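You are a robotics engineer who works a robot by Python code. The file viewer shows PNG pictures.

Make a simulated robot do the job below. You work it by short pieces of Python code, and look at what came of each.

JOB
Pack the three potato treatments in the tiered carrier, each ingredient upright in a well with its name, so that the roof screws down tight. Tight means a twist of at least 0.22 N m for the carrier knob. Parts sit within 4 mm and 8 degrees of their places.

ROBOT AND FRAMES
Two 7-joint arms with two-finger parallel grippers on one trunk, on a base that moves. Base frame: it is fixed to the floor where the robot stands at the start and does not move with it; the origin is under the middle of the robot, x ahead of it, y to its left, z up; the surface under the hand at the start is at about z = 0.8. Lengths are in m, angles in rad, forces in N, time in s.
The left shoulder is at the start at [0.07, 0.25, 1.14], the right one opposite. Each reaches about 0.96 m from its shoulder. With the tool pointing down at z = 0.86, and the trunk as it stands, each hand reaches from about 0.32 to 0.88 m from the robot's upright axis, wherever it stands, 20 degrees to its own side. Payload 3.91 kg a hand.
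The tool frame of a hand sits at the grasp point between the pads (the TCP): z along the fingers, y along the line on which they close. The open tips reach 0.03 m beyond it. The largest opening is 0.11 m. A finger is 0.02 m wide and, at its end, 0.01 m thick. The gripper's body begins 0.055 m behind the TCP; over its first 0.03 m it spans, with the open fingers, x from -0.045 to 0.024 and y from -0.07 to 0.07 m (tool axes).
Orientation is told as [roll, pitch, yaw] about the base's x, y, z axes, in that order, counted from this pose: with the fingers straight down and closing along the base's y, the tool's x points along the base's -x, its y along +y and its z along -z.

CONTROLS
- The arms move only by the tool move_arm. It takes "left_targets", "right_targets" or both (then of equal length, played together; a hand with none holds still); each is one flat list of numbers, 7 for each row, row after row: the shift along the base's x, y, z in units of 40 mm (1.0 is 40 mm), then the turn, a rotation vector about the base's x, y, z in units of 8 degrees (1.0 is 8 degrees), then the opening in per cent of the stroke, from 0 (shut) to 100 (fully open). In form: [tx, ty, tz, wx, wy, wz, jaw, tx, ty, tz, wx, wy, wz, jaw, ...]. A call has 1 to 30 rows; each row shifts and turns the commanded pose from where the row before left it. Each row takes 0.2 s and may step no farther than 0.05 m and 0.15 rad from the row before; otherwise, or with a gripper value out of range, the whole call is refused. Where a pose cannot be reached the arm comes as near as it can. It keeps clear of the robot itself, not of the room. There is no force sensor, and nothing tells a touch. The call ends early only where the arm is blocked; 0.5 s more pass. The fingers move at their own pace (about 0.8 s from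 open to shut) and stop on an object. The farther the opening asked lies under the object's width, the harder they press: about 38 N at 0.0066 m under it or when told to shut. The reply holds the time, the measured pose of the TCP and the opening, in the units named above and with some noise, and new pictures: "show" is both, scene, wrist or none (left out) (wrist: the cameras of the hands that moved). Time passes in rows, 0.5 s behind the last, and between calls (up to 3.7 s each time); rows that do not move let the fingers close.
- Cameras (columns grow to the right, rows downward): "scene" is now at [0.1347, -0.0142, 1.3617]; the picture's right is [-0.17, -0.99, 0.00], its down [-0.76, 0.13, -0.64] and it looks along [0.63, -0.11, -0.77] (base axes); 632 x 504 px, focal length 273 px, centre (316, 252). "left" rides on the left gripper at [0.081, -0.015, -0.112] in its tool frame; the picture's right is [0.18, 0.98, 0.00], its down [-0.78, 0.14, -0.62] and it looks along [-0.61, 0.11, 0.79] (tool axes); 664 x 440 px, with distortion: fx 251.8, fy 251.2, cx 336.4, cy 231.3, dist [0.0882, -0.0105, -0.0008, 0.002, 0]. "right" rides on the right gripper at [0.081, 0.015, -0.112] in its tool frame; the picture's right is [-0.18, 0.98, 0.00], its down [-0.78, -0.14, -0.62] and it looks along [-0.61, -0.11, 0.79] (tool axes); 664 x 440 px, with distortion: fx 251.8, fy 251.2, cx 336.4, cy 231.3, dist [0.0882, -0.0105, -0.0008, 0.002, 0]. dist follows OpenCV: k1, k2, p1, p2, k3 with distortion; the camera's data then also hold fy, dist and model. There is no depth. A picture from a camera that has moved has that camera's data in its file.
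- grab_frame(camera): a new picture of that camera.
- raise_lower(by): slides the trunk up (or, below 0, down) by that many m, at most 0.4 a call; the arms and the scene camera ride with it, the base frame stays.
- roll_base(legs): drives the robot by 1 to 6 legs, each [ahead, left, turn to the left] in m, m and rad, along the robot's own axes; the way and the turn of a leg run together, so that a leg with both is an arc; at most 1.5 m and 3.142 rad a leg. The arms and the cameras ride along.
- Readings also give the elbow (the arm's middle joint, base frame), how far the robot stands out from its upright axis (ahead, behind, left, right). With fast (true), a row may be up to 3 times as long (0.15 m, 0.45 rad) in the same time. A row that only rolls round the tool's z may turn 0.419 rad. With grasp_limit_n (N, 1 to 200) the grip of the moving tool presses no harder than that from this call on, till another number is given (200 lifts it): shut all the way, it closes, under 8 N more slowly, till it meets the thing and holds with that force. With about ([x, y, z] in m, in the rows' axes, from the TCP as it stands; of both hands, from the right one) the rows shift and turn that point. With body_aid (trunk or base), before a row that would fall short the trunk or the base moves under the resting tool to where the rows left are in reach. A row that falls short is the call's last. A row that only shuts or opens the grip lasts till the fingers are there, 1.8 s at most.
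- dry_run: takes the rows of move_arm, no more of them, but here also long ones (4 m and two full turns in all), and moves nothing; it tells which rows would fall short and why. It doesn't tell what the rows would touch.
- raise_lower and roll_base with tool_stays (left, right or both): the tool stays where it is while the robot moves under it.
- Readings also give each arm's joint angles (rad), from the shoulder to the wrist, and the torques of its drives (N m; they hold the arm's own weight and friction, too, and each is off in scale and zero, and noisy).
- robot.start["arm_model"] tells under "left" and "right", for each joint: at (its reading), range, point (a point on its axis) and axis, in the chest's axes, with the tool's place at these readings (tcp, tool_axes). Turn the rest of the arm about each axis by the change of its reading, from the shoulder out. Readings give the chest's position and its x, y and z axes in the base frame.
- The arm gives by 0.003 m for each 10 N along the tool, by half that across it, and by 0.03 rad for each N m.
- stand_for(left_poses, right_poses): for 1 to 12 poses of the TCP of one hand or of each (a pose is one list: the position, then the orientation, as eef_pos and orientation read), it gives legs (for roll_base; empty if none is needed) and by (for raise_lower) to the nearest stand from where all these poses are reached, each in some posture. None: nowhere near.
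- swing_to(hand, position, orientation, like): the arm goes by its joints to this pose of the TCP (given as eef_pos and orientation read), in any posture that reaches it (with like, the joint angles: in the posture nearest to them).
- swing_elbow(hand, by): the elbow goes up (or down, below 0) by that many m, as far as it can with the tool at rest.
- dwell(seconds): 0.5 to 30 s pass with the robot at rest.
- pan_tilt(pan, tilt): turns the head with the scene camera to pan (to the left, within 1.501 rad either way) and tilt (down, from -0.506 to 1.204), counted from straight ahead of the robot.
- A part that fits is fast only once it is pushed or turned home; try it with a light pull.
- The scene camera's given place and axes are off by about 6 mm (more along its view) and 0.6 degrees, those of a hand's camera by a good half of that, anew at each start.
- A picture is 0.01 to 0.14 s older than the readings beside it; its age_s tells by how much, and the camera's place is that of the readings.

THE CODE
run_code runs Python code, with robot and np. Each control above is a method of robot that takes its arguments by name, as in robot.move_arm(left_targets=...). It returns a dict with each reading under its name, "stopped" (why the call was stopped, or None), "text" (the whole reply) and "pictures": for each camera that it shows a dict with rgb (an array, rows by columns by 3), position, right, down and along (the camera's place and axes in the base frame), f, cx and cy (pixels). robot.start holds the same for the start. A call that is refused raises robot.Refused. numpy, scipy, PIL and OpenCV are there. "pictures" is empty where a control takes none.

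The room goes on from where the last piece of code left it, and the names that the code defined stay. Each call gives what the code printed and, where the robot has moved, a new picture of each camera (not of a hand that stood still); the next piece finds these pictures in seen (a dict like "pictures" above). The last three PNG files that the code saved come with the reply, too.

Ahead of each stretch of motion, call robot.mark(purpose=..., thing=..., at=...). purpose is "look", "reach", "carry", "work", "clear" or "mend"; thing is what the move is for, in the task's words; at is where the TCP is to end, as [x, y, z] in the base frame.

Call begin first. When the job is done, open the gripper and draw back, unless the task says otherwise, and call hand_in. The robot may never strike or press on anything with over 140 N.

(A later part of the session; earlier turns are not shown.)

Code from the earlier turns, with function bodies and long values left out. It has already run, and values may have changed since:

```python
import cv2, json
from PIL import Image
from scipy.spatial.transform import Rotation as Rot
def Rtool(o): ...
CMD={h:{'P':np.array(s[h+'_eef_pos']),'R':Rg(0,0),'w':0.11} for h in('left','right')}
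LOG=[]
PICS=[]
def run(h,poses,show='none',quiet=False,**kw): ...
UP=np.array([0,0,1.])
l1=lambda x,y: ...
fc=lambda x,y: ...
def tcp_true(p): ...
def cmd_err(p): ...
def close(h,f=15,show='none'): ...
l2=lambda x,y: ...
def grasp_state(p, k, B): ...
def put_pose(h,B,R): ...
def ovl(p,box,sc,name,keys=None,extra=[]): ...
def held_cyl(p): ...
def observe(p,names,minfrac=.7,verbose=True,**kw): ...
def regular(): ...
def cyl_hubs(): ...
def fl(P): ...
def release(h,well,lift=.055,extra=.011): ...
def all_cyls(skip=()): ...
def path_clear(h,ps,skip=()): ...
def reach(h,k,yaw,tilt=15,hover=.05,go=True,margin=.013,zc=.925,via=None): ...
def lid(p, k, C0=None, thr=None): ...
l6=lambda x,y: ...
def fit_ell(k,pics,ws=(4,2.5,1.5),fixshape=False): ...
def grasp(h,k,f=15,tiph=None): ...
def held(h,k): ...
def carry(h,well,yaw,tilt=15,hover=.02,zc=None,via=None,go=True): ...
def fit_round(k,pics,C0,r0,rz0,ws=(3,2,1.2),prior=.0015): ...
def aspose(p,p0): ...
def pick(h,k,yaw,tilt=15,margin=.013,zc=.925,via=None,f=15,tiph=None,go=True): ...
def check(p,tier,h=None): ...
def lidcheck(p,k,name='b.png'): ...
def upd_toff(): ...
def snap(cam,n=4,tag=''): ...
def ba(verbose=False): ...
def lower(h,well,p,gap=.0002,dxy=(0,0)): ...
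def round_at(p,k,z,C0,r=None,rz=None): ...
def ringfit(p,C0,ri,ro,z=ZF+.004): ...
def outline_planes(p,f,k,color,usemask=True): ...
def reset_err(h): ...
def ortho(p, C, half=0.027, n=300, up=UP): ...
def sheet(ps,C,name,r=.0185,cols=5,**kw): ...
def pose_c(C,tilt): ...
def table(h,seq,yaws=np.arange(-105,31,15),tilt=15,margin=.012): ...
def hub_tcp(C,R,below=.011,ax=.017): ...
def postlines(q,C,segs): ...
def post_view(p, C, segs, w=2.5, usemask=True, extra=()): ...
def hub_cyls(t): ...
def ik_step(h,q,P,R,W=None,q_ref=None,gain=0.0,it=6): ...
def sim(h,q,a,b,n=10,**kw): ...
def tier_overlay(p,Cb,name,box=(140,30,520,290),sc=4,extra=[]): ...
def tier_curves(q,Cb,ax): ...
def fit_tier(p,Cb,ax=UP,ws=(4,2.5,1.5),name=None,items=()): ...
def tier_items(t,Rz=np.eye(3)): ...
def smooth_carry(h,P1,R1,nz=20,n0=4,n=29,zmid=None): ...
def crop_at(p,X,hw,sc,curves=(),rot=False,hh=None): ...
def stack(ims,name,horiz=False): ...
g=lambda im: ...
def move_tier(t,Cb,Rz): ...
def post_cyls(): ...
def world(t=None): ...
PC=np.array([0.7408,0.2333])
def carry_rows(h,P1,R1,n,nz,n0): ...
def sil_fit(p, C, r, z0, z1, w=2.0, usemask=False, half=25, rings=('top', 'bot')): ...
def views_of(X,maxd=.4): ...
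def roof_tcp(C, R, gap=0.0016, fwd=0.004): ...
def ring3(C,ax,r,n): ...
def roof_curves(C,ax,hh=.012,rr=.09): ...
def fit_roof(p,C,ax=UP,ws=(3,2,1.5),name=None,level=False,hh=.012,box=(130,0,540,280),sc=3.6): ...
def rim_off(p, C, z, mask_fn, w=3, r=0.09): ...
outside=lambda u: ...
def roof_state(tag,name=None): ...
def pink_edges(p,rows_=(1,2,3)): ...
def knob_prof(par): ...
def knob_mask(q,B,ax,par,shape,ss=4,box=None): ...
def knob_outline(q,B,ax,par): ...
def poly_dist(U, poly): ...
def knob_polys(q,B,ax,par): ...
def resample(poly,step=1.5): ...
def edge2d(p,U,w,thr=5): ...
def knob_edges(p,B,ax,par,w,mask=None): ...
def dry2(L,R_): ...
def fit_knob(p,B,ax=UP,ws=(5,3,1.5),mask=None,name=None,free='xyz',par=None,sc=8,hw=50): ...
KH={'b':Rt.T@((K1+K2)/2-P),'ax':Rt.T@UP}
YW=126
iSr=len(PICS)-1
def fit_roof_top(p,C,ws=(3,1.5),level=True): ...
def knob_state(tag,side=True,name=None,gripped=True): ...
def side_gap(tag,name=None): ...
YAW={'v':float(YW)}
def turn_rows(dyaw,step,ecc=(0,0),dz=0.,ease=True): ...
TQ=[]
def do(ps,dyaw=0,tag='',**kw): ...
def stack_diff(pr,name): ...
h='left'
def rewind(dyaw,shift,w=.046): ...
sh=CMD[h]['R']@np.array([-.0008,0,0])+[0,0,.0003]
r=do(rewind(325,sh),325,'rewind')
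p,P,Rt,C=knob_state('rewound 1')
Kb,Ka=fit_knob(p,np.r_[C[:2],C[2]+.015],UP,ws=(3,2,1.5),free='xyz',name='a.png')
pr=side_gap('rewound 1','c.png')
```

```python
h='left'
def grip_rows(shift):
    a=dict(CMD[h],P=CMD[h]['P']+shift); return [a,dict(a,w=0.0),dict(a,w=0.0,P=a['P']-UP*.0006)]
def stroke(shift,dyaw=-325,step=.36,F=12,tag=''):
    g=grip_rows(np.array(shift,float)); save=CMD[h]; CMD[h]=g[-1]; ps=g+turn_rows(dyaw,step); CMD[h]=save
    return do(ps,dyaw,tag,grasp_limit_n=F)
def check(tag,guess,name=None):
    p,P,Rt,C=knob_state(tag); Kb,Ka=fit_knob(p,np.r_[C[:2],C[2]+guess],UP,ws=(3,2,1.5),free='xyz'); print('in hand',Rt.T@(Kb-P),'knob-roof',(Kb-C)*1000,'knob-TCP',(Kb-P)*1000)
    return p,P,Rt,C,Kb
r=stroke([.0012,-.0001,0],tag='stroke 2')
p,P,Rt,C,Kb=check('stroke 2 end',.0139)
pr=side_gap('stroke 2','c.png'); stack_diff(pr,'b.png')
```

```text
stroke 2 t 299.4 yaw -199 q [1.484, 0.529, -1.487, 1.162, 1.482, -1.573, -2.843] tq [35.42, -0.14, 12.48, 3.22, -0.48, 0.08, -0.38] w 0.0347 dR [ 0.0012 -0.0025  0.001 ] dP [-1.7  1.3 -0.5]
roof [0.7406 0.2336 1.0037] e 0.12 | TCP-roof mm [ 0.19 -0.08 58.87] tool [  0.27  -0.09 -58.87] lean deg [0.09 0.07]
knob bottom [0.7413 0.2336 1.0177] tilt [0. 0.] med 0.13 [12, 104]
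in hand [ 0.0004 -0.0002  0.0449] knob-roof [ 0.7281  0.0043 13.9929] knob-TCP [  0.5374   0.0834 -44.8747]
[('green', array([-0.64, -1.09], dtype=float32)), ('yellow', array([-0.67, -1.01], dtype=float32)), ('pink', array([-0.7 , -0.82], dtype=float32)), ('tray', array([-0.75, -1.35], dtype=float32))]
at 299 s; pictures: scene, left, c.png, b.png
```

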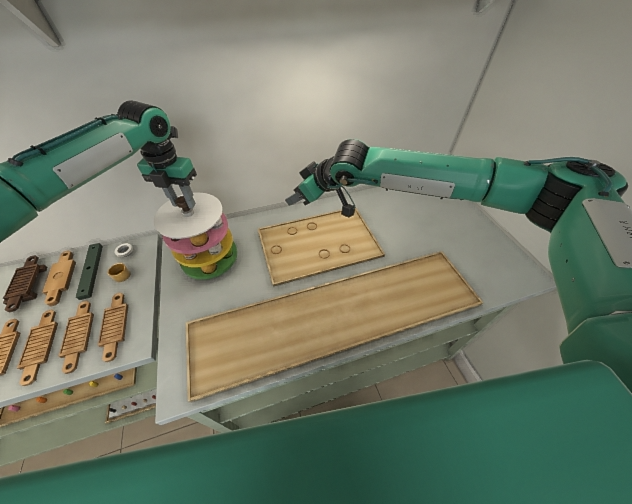

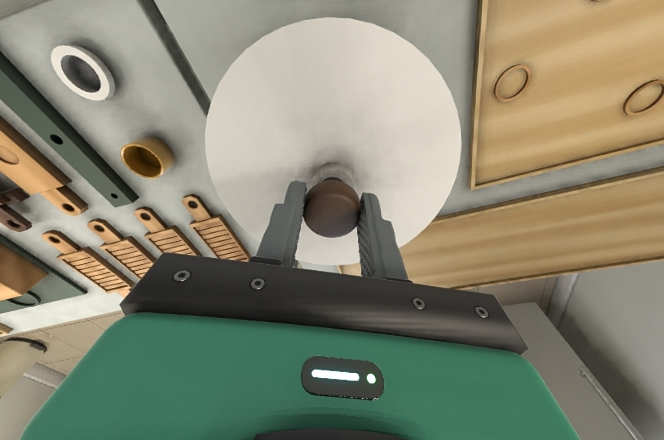

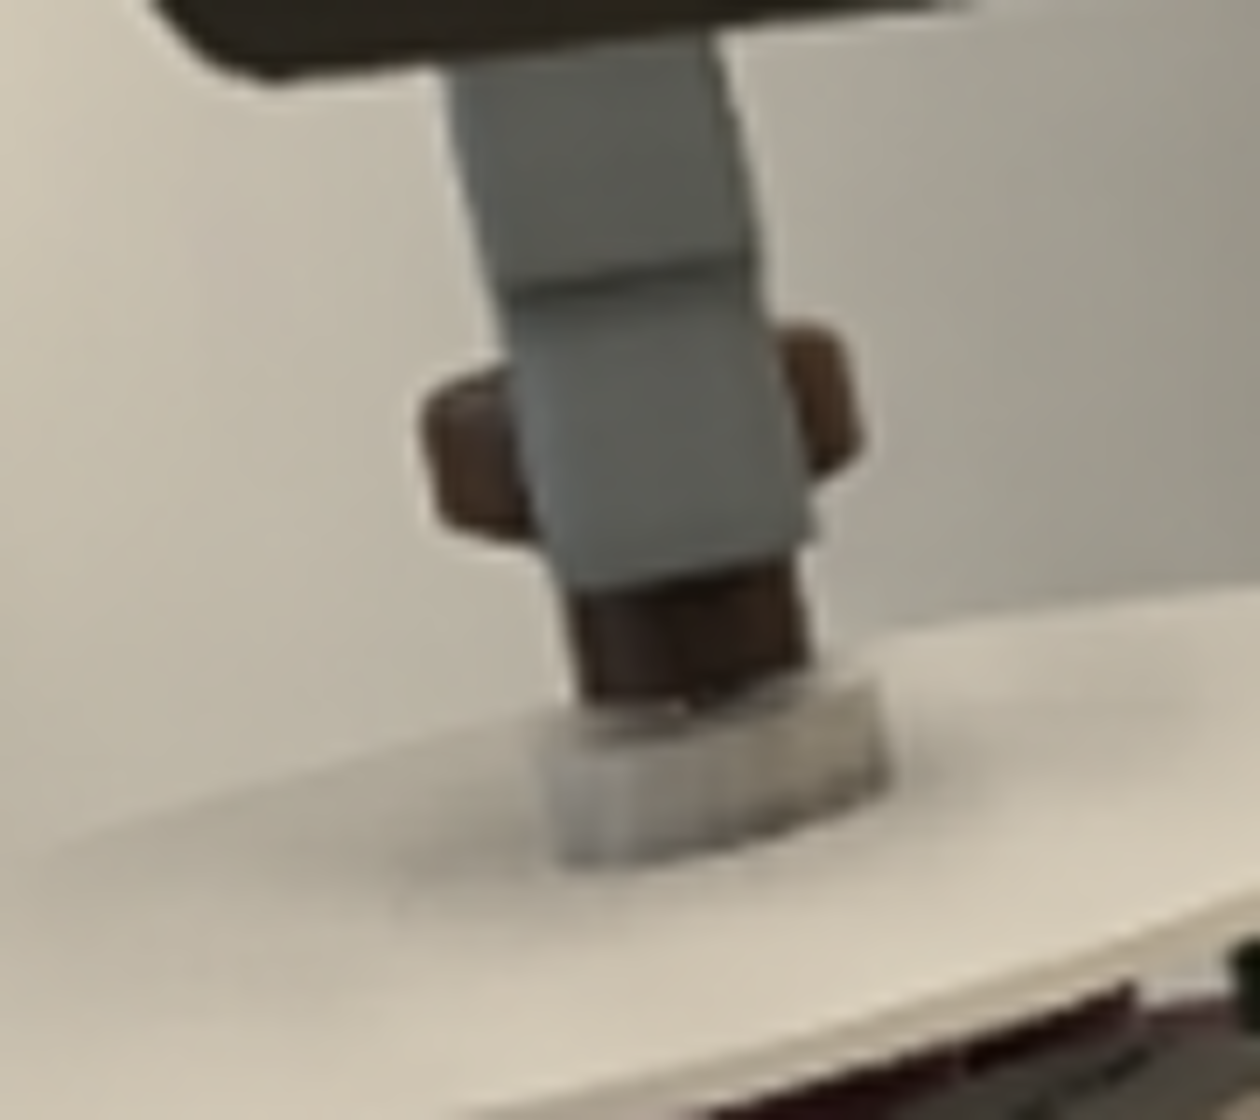

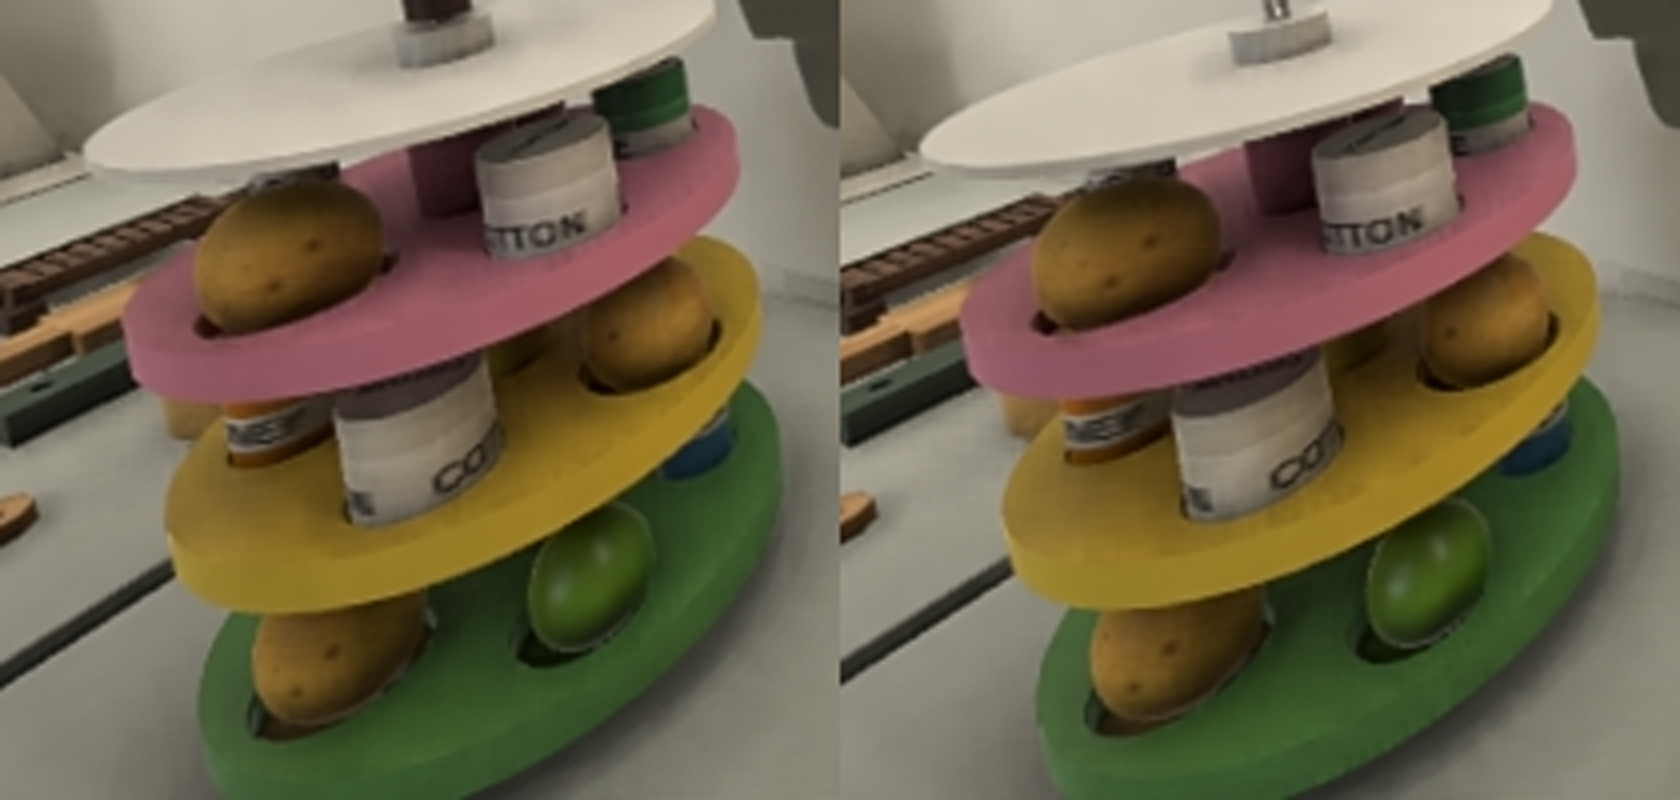

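```python
h='left'
r=do(rewind(325,np.array([0,0,-.0010])),325,'rewind')
p,P,Rt,C,Kb=check('rewound 2',.0139)
d=(Kb-P); sh=np.clip([d[0]-.0003,d[1],0],-.0012,.0012)*.6; print(sh)
r=stroke(sh,tag='stroke 3',F=10)
p,P,Rt,C,Kb=check('stroke 3 end',.0128)
pr=side_gap('stroke 3','c.png'); stack_diff(pr,'b.png')
```

```text
rewind t 303.5 yaw 126 q [1.384, 0.51, -1.286, 1.155, 1.346, -1.677, 2.81] tq [31.68, -0.88, 10.52, 5.25, 0.13, -0.2, -0.26] w 0.0456 dR [-0.0015  0.0038  0.0029] dP [-1.4  1.5  0.9]
roof [0.741  0.2334 1.0037] e 0.12 | TCP-roof mm [ 0.45 -0.09 59.05] tool [  0.32  -0.05 -59.05] lean deg [-0.21 -0.14]
knob bottom [0.7416 0.2332 1.0177] tilt [0. 0.] med 0.09 [11, 105]
in hand [ 0.0001 -0.0003  0.045 ] knob-roof [ 0.6011 -0.1475 14.0116] knob-TCP [  0.1479  -0.0566 -45.0345]
[-0.0001 -0.      0.    ]
stroke 3 t 308.8 yaw -199 q [1.499, 0.531, -1.504, 1.161, 1.501, -1.571, -2.847] tq [32.55, -1.83, 10.86, 3.56, 0.21, 0.05, -0.29] w 0.0347 dR [-0.0016  0.0016 -0.002 ] dP [-2.4  2.5  1.3]
roof [0.7405 0.2332 1.0045] e 0.13 | TCP-roof mm [-0.07  0.49 57.68] tool [ -0.29  -0.31 -57.68] lean deg [-0.1 -0.1]
knob bottom [0.7413 0.2336 1.0174] tilt [0. 0.] med 0.13 [12, 101]
in hand [ 0.0009 -0.0003  0.0448] knob-roof [ 0.7969  0.3678 12.8577] knob-TCP [  0.871   -0.1185 -44.8205]
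[('green', array([-0.39, -1.43], dtype=float32)), ('yellow', array([-0.48, -1.22], dtype=float32)), ('pink', array([-0.58, -1.01], dtype=float32)), ('tray', array([-0.74, -1.66], dtype=float32))]
at 309 s; pictures: scene, c.png, b.png
```

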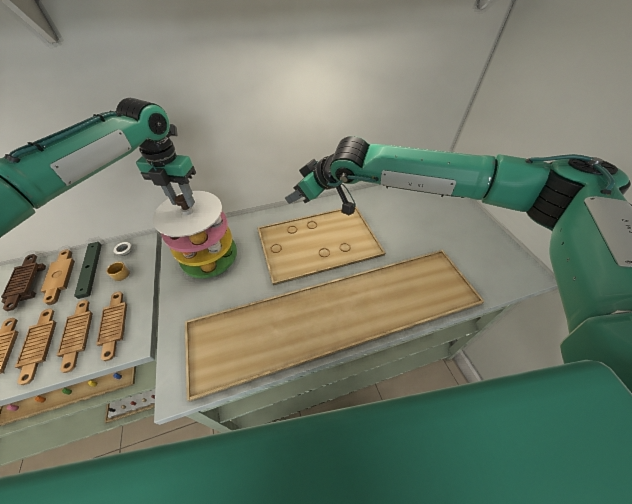

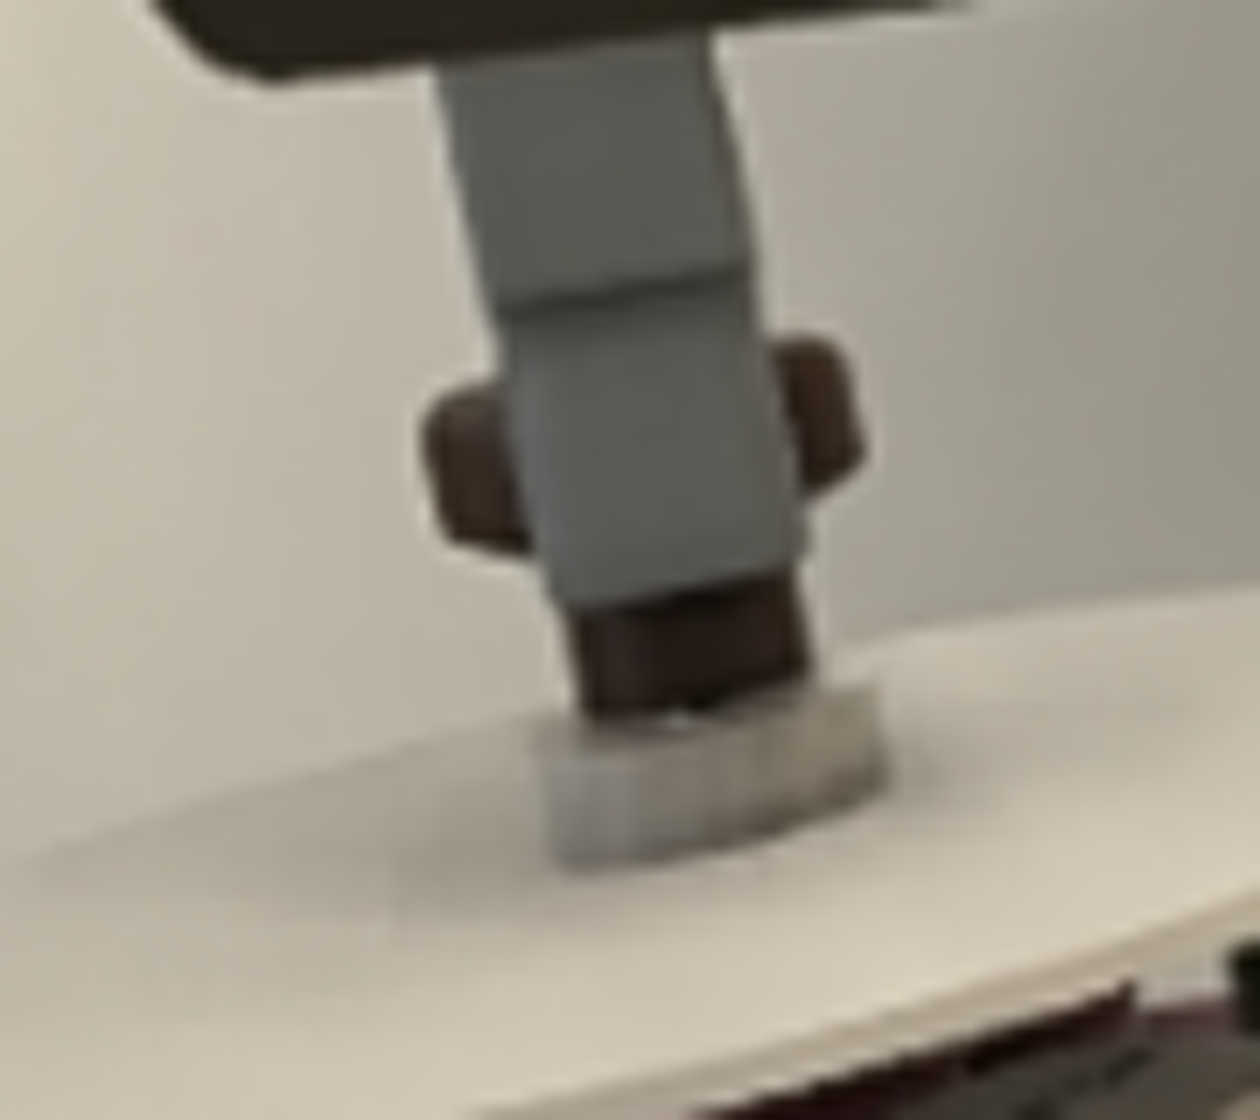

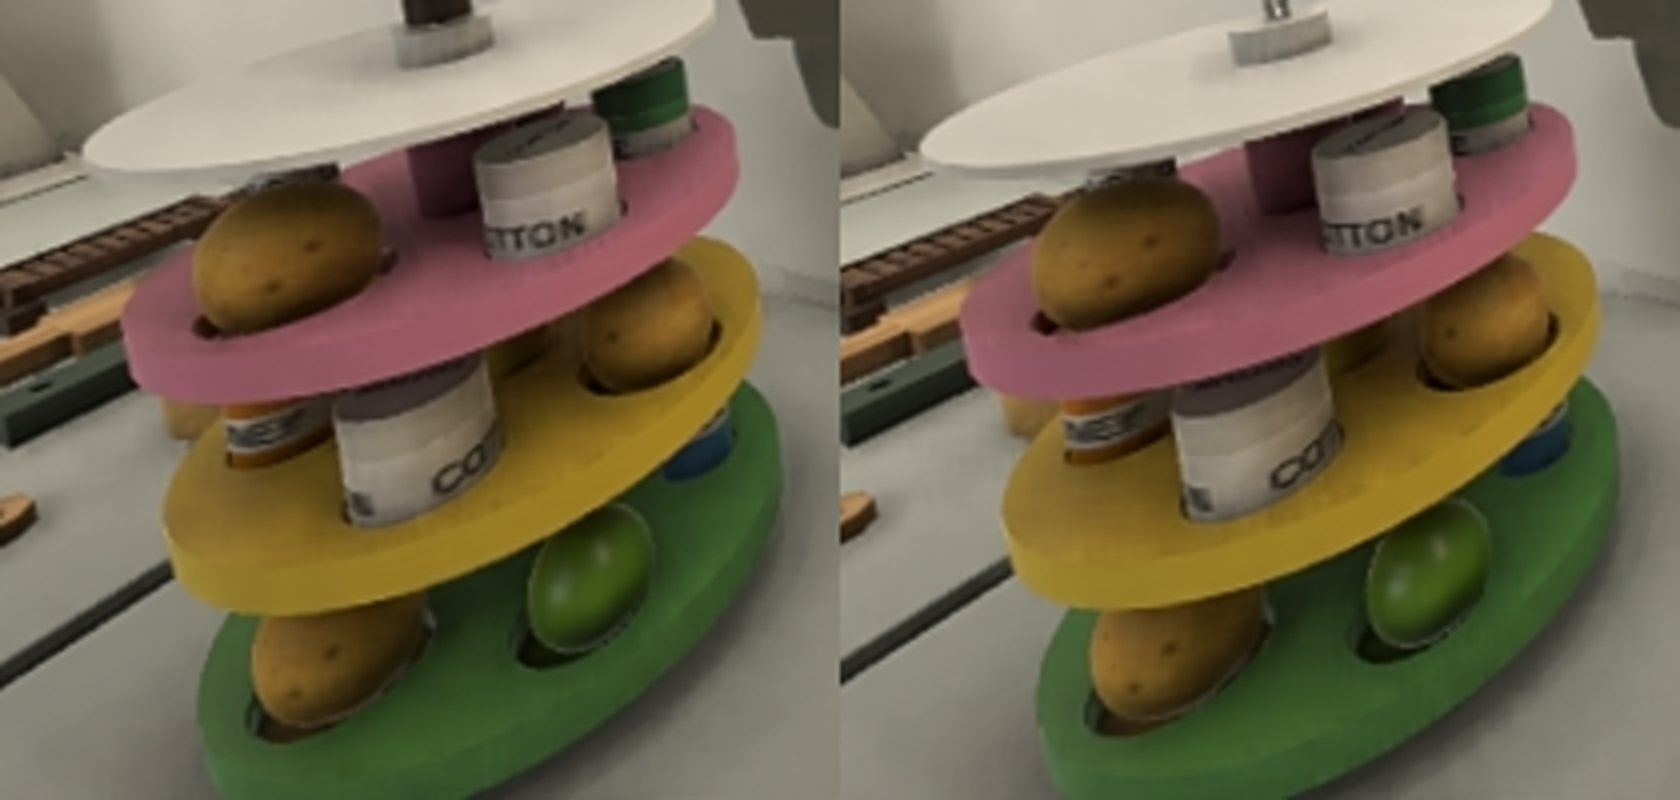

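```python
h='left'
r=do(rewind(325,np.array([0,0,-.0006])),325,'rewind')
p,P,Rt,C,Kb=check('rewound 3',.0128)
d=(Kb-P); sh=np.clip([d[0]-.0003,d[1],0],-.0012,.0012)*.6; print(sh)
r=stroke(sh,dyaw=-225,tag='stroke 4a',F=8)
p,P,Rt,C,Kb=check('stroke 4a',.0121)
if r['left_joint torques'][6]>-.48:
    r=do(turn_rows(-100,.2),-100,'stroke 4b')
    p,P,Rt,C,Kb=check('stroke 4b',.0118)
pr=side_gap('stroke 4','c.png'); stack_diff(pr,'b.png')
```

```text
rewind t 312.9 yaw 126 q [1.424, 0.517, -1.349, 1.154, 1.398, -1.653, 2.815] tq [32.13, -1.56, 10.82, 4.48, -0.05, -0.14, -0.39] w 0.0457 dR [-0.0033  0.0063 -0.0001] dP [-1.5  0.5  0.4]
roof [0.7404 0.2328 1.0034] e 0.12 | TCP-roof mm [ 0.9   0.02 57.86] tool [  0.5   -0.34 -57.87] lean deg [-0.32 -0.22]
knob bottom [0.7411 0.2327 1.0162] tilt [0. 0.] med 0.07 [11, 105]
in hand [-0.     -0.0001  0.045 ] knob-roof [ 0.7286 -0.0747 12.8246] knob-TCP [ -0.1673  -0.099  -45.0382]
[-0.0003 -0.0001  0.    ]
stroke 4a t 316.9 yaw -99 q [1.492, 0.529, -1.487, 1.162, 1.485, -1.581, -1.094] tq [32.83, -1.92, 10.98, 3.25, -0.2, -0.05, -0.33] w 0.0349 dR [ 0.0038 -0.0016  0.0049] dP [-2.5  1.9  0.5]
roof [0.7399 0.2334 1.0045] e 0.12 | TCP-roof mm [ 0.51 -0.13 56.2 ] tool [  0.13   0.56 -56.2 ] lean deg [0.07 0.18]
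knob bottom [0.7402 0.234  1.0164] tilt [0. 0.] med 0.08 [11, 100]
in hand [ 0.0005 -0.0003  0.0443] knob-roof [ 0.319   0.5905 11.8602] knob-TCP [ -0.1893   0.7231 -44.3397]
stroke 4b t 319.2 yaw -199 q [1.499, 0.531, -1.501, 1.162, 1.497, -1.574, -2.845] tq [34.97, -0.48, 12.26, 3.14, -0.59, 0.14, -0.41] w 0.0349 dR [ 0.0003  0.0009 -0.003 ] dP [-2.6  2.2  0.3]
roof [0.7405 0.2335 1.0042] e 0.12 | TCP-roof mm [ 0.13  0.09 55.98] tool [ -0.    -0.13 -55.98] lean deg [-0.09  0.04]
knob bottom [0.7413 0.2337 1.0159] tilt [0. 0.] med 0.1 [12, 103]
in hand [ 0.0007 -0.0002  0.0443] knob-roof [ 0.8036  0.1268 11.6613] knob-TCP [  0.6713   0.0369 -44.3171]
[('green', array([-0.88, -0.87], dtype=float32)), ('yellow', array([-0.93, -0.8 ], dtype=float32)), ('pink', array([-0.96, -0.69], dtype=float32)), ('tray', array([-0.98, -1.17], dtype=float32))]
at 319 s; pictures: scene, c.png, b.png
```

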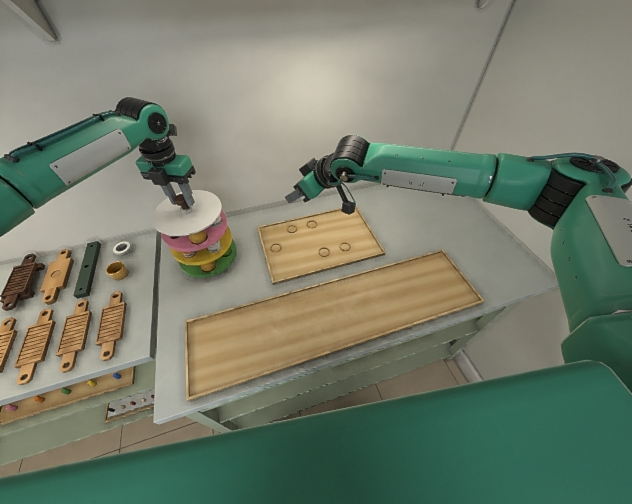

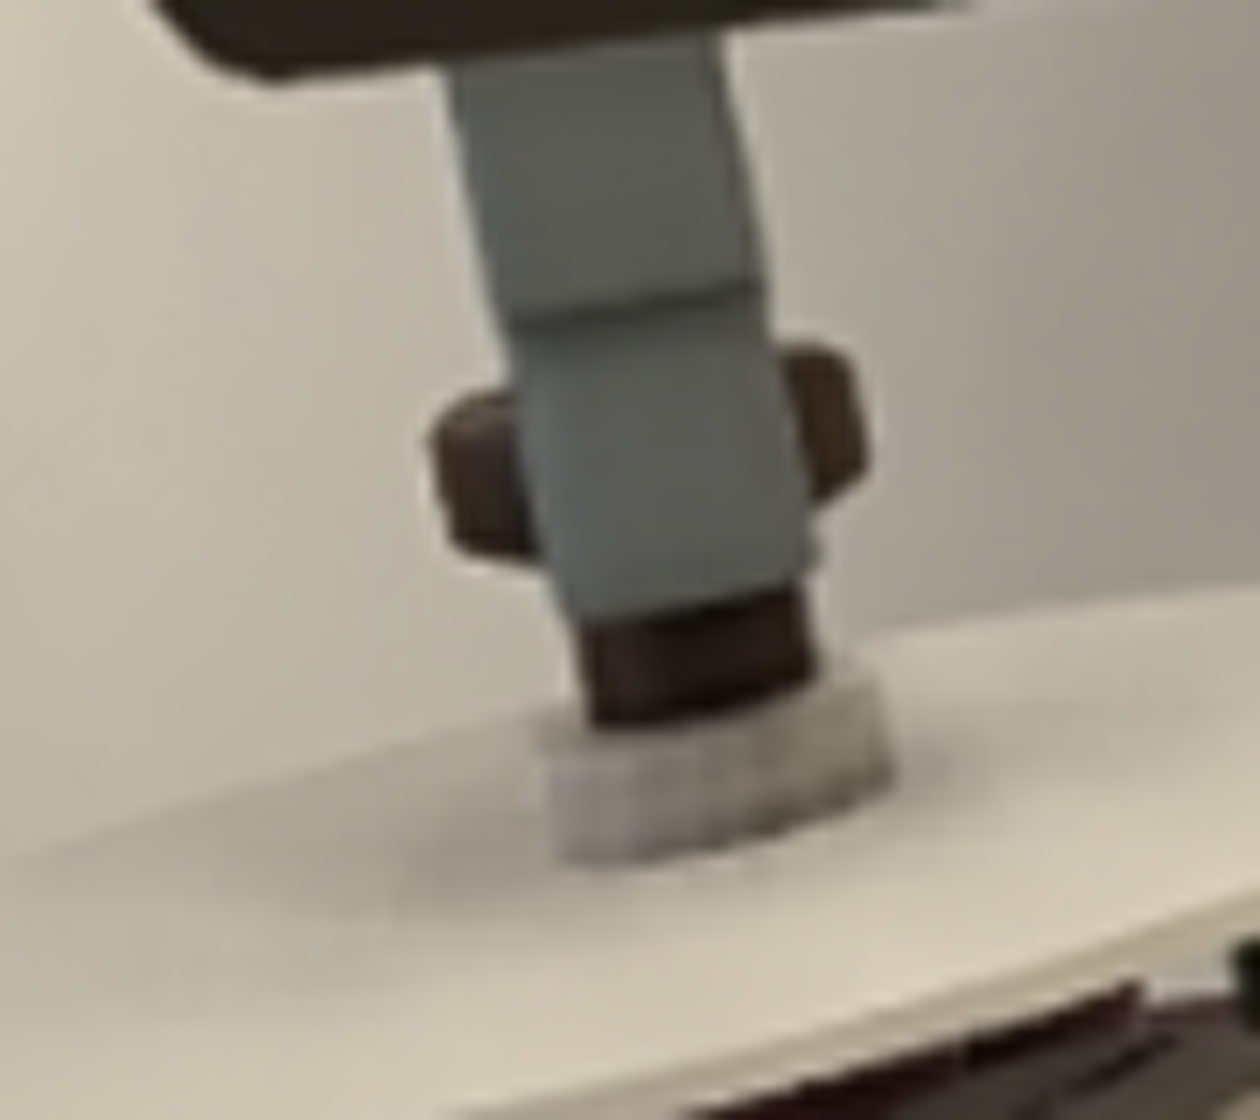

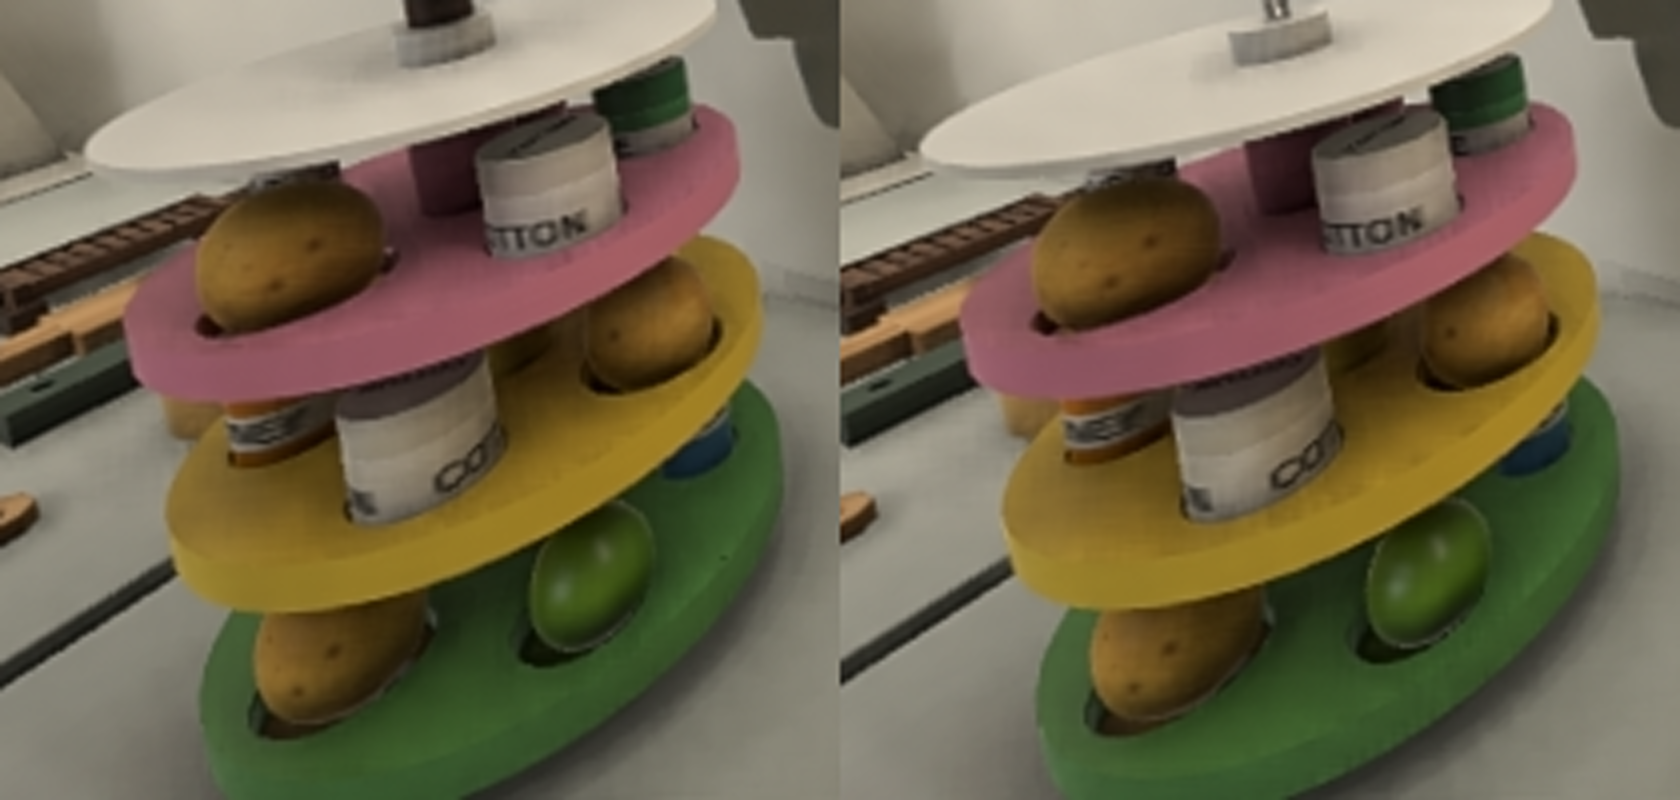

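```python
h='left'
r=do(rewind(290,np.array([0,0,-.0008])),290,'rewind')
p,P,Rt,C,Kb=check('rewound 4',.0116)
d=(Kb-P); sh=np.clip([d[0]-.0003,d[1],0],-.0012,.0012)*.6; print(sh)
g=grip_rows(sh); g[-1]['P']=g[-1]['P']+UP*.0002; save=CMD[h]; CMD[h]=g[-1]; ps=g+turn_rows(-60,.2); CMD[h]=save
r=do(ps,-60,'stroke 5',grasp_limit_n=9)
BASE=-.355
for k in range(4):
    p,P,Rt,C,Kb=check('stroke 5',.0113)
    if r['left_joint torques'][6]<BASE-.13: break
    r=do(turn_rows(-40,.16),-40,'stroke 5')
else: p,P,Rt,C,Kb=check('stroke 5',.0113)
pr=side_gap('stroke 5','c.png'); stack_diff(pr,'b.png')
```

```text
rewind t 323.0 yaw 91 q [1.424, 0.518, -1.356, 1.155, 1.398, -1.648, 2.21] tq [32.99, -0.38, 10.71, 5.08, 0.12, -0.33, -0.38] w 0.0456 dR [-0.0001  0.005   0.0038] dP [-1.4  2.1  2.2]
roof [0.7405 0.2336 1.0041] e 0.11 | TCP-roof mm [ 0.48  0.16 56.94] tool [ -0.17  -0.18 -56.94] lean deg [-0.3   0.01]
knob bottom [0.7409 0.2333 1.0159] tilt [0. 0.] med 0.07 [11, 106]
in hand [ 0.0005 -0.0001  0.0452] knob-roof [ 0.384  -0.2834 11.7572] knob-TCP [ -0.0947  -0.4471 -45.1815]
[-0.0002 -0.0003  0.    ]
stroke 5 t 326.3 yaw 31 q [1.436, 0.522, -1.396, 1.161, 1.414, -1.62, 1.164] tq [29.54, -3.78, 9.22, 4.62, 0.52, 0.02, -0.44] w 0.0348 dR [ 0.0046 -0.0019 -0.001 ] dP [-2.6  3.3  3.1]
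roof [0.7403 0.2334 1.0041] e 0.12 | TCP-roof mm [ 0.05  0.21 56.68] tool [ -0.39   0.27 -56.68] lean deg [0.15 0.22]
knob bottom [0.7404 0.2334 1.0153] tilt [0. 0.] med 0.1 [11, 98]
in hand [ 0.0002 -0.0003  0.0455] knob-roof [ 0.0994  0.0527 11.1531] knob-TCP [  0.0512  -0.1581 -45.5243]
stroke 5 t 327.8 yaw -9 q [1.452, 0.525, -1.422, 1.162, 1.436, -1.609, 0.471] tq [31.58, -3.69, 10.61, 4.46, 0.57, -0.02, -0.36] w 0.0348 dR [0.0041 0.0004 0.0031] dP [-2.6  3.5  2.9]
roof [0.7397 0.2339 1.0035] e 0.10 | TCP-roof mm [ 0.31  0.44 56.59] tool [ -0.2    0.63 -56.59] lean deg [-0.01  0.16]
knob bottom [0.7398 0.2342 1.0145] tilt [0. 0.] med 0.11 [11, 97]
in hand [ 0.0001 -0.0003  0.0456] knob-roof [ 0.1618  0.2914 11.0063] knob-TCP [ -0.1479  -0.1449 -45.5861]
stroke 5 t 329.3 yaw -49 q [1.471, 0.525, -1.45, 1.161, 1.457, -1.604, -0.216] tq [31.0, -3.04, 10.07, 5.27, 0.71, -0.31, -0.52] w 0.0349 dR [0.0065 0.0017 0.0102] dP [-2.4  3.4  2.7]
roof [0.74   0.2339 1.0044] e 0.11 | TCP-roof mm [ 0.59  0.17 56.44] tool [  0.06   0.69 -56.44] lean deg [-0.12  0.34]
knob bottom [0.7402 0.2344 1.0154] tilt [0. 0.] med 0.09 [11, 99]
in hand [ 0.0003 -0.0002  0.0454] knob-roof [ 0.1422  0.4967 11.0767] knob-TCP [ -0.4521   0.3276 -45.3674]
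[('green', array([-0.8 , -1.05], dtype=float32)), ('yellow', array([-0.84, -0.95], dtype=float32)), ('pink', array([-0.83, -0.78], dtype=float32)), ('tray', array([-1.04, -1.34], dtype=float32))]
at 329 s; pictures: scene, left, c.png, b.png
```

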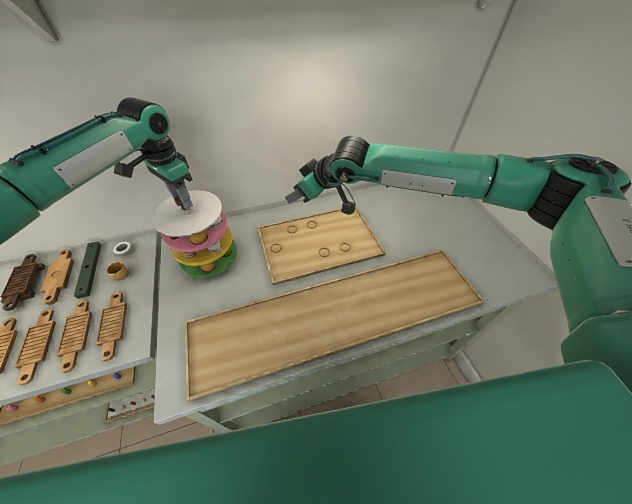

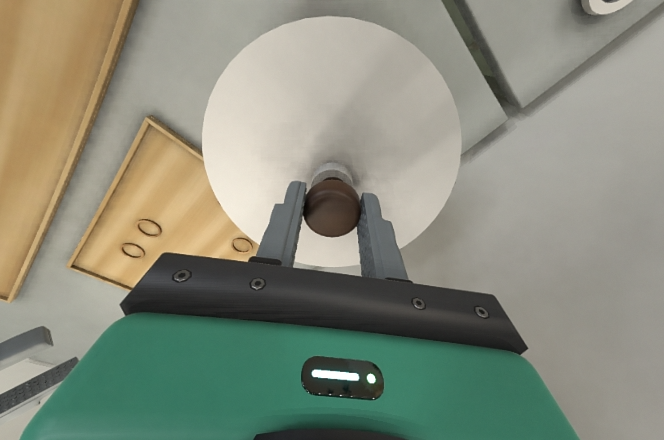

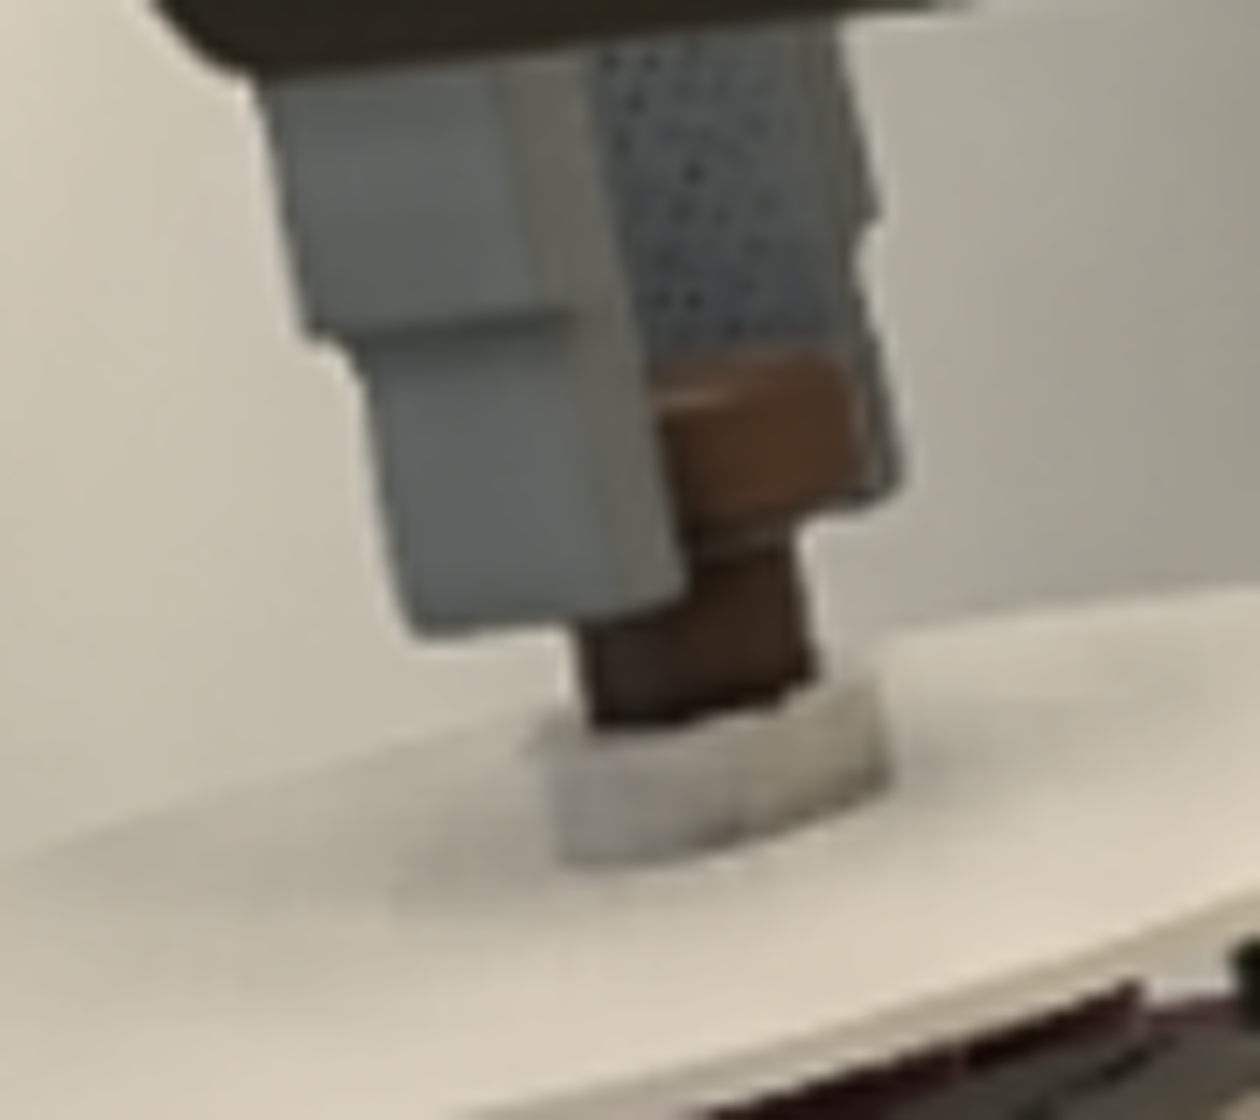

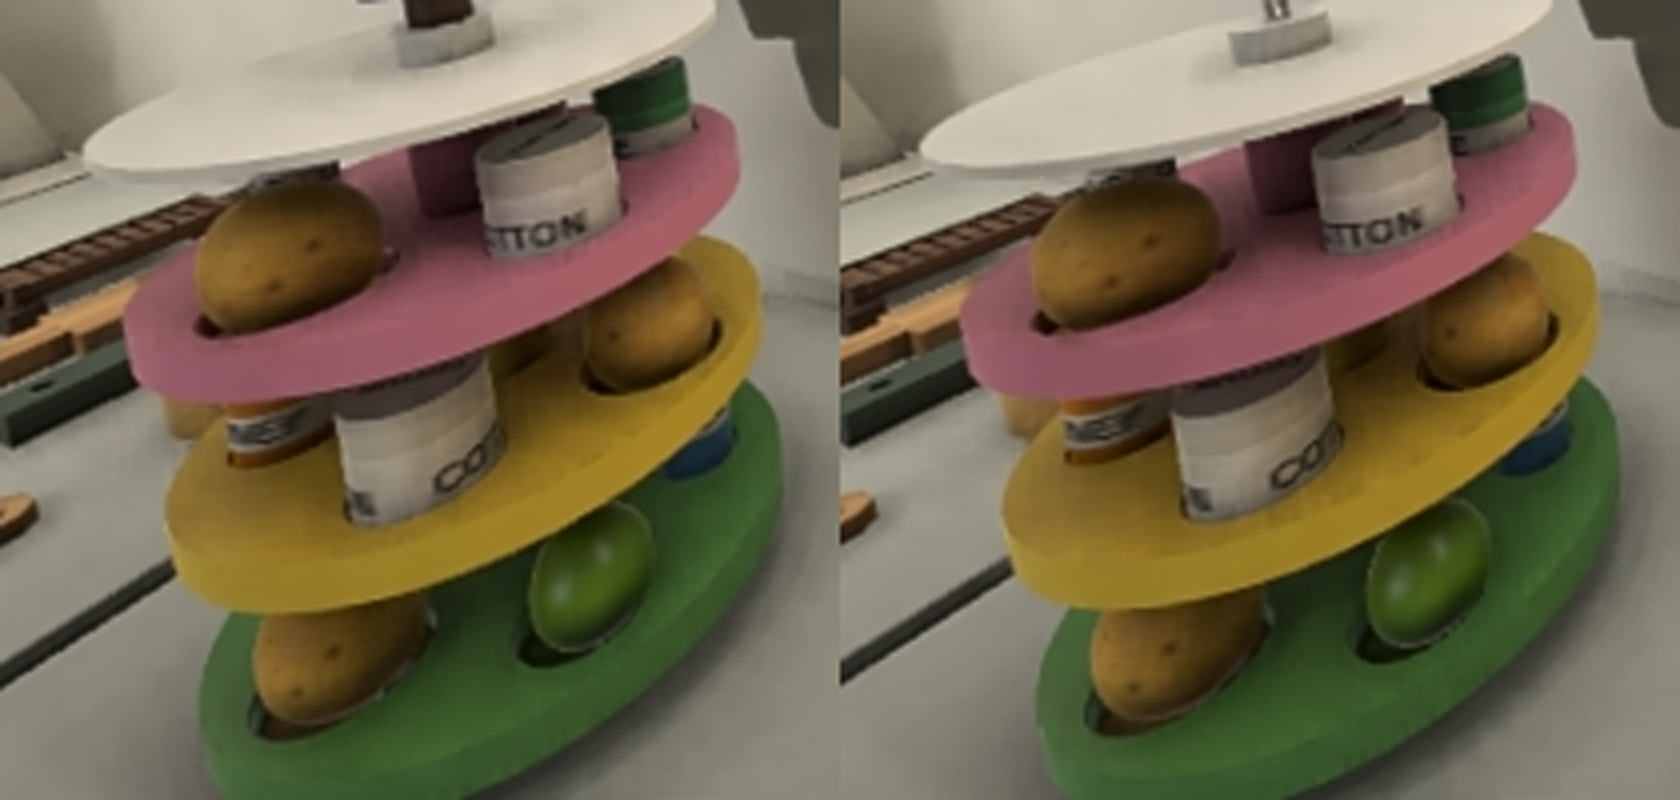

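```python
h='left'
free=[rd['left_joint torques'][6] for hh,c,rd in LOG if 272<=rd['time']<=324]; print('baseline',np.mean(free).round(3),np.std(free).round(3),len(free))
def read_tq(n=3):
    out=[]
    for _ in range(n):
        rr=robot.dwell(seconds=0.5); e=Rot.from_matrix(Rtool(rr['left_orientation'])@CMD[h]['R'].T).as_rotvec()[2]; out.append((rr['left_joint torques'][6],round(e,4),rr['left_joint angles'][6]))
    print(out); return np.mean([o[0] for o in out])
print(read_tq(2))
r=do([dict(CMD[h])]+turn_rows(-10,.07),-10,'tighten',grasp_limit_n=20)
print(read_tq(2))
p,P,Rt,C,Kb=check('tighten 1',.0111)
pr=side_gap('tighten 1'); stack_diff(pr,'b.png')
```

```text
baseline -0.352 0.052 17
[(-0.51, np.float64(0.0082), -0.218), (-0.48, np.float64(0.0072), -0.218)]
-0.495
tighten t 331.5 yaw -59 q [1.47, 0.522, -1.447, 1.155, 1.456, -1.604, -0.393] tq [30.21, -4.15, 10.08, 4.82, 0.45, 0.1, -0.65] w 0.0344 dR [0.0046 0.004  0.0107] dP [-2.3  3.4  2.7]
[(-0.56, np.float64(0.0067), -0.396), (-0.44, np.float64(0.0067), -0.396)]
-0.5
roof [0.7399 0.2336 1.0041] e 0.12 | TCP-roof mm [ 0.78  0.25 56.41] tool [  0.18   0.79 -56.41] lean deg [-0.21  0.32]
knob bottom [0.7402 0.2341 1.015 ] tilt [0. 0.] med 0.1 [10, 98]
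in hand [ 0.0001 -0.0002  0.0455] knob-roof [ 0.3321  0.4984 10.9505] knob-TCP [ -0.449    0.2529 -45.4627]
[('green', array([-1.26, -0.86], dtype=float32)), ('yellow', array([-1.16, -0.84], dtype=float32)), ('pink', array([-1.16, -0.7 ], dtype=float32)), ('tray', array([-1.3 , -1.23], dtype=float32))]
at 332 s; pictures: scene, left, b.png
```

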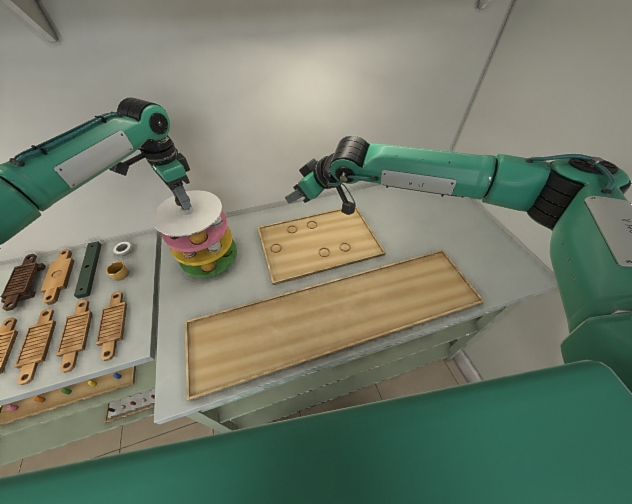

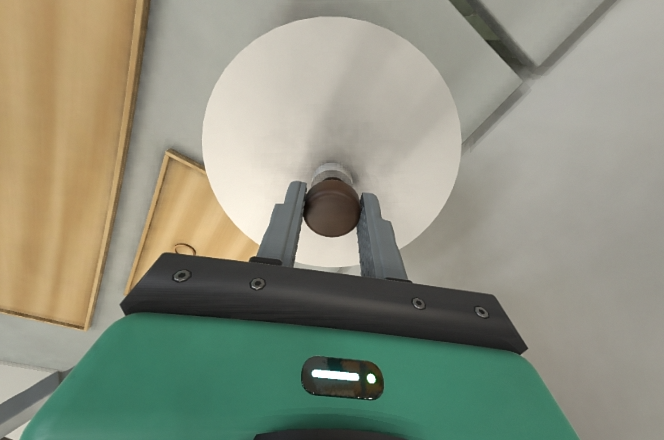

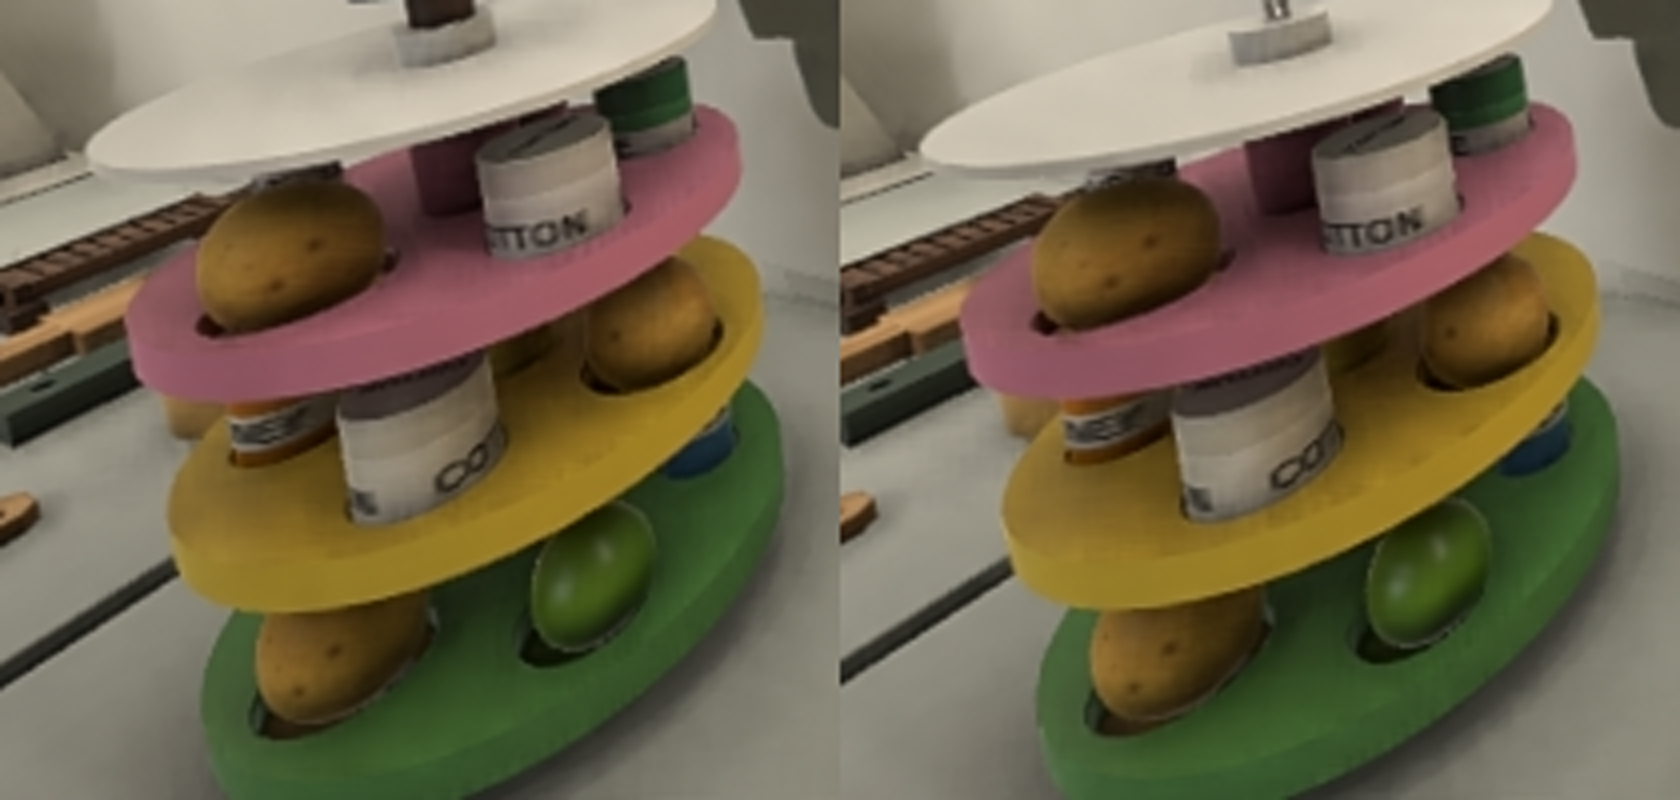

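```python
r=do(turn_rows(-12,.08),-12,'tighten')
print(read_tq(3))
p,P,Rt,C,Kb=check('tighten 2',.011)
pr=side_gap('tighten 2'); stack_diff(pr,'b.png')
```

```text
tighten t 333.8 yaw -71 q [1.496, 0.529, -1.482, 1.162, 1.489, -1.588, -0.602] tq [29.61, -3.08, 9.74, 5.05, 0.79, -0.13, -0.67] w 0.0344 dR [ 0.0003 -0.0009  0.0072] dP [-2.3  3.5  2.6]
[(-0.57, np.float64(0.0042), -0.606), (-0.51, np.float64(0.0042), -0.606), (-0.47, np.float64(0.0012), -0.607)]
-0.5166666666666667
roof [0.7398 0.2335 1.0041] e 0.12 | TCP-roof mm [ 0.71  0.21 56.38] tool [ -0.06   0.74 -56.38] lean deg [ 0.01 -0.03]
knob bottom [0.7401 0.2341 1.0152] tilt [0. 0.] med 0.1 [11, 100]
in hand [ 0.0005 -0.0003  0.0453] knob-roof [ 0.3135  0.5629 11.0941] knob-TCP [ -0.4      0.3516 -45.2827]
[('green', array([-0.96, -0.92], dtype=float32)), ('yellow', array([-0.85, -0.88], dtype=float32)), ('pink', array([-0.85, -0.72], dtype=float32)), ('tray', array([-1.15, -1.16], dtype=float32))]
at 335 s; pictures: scene, left, b.png
```

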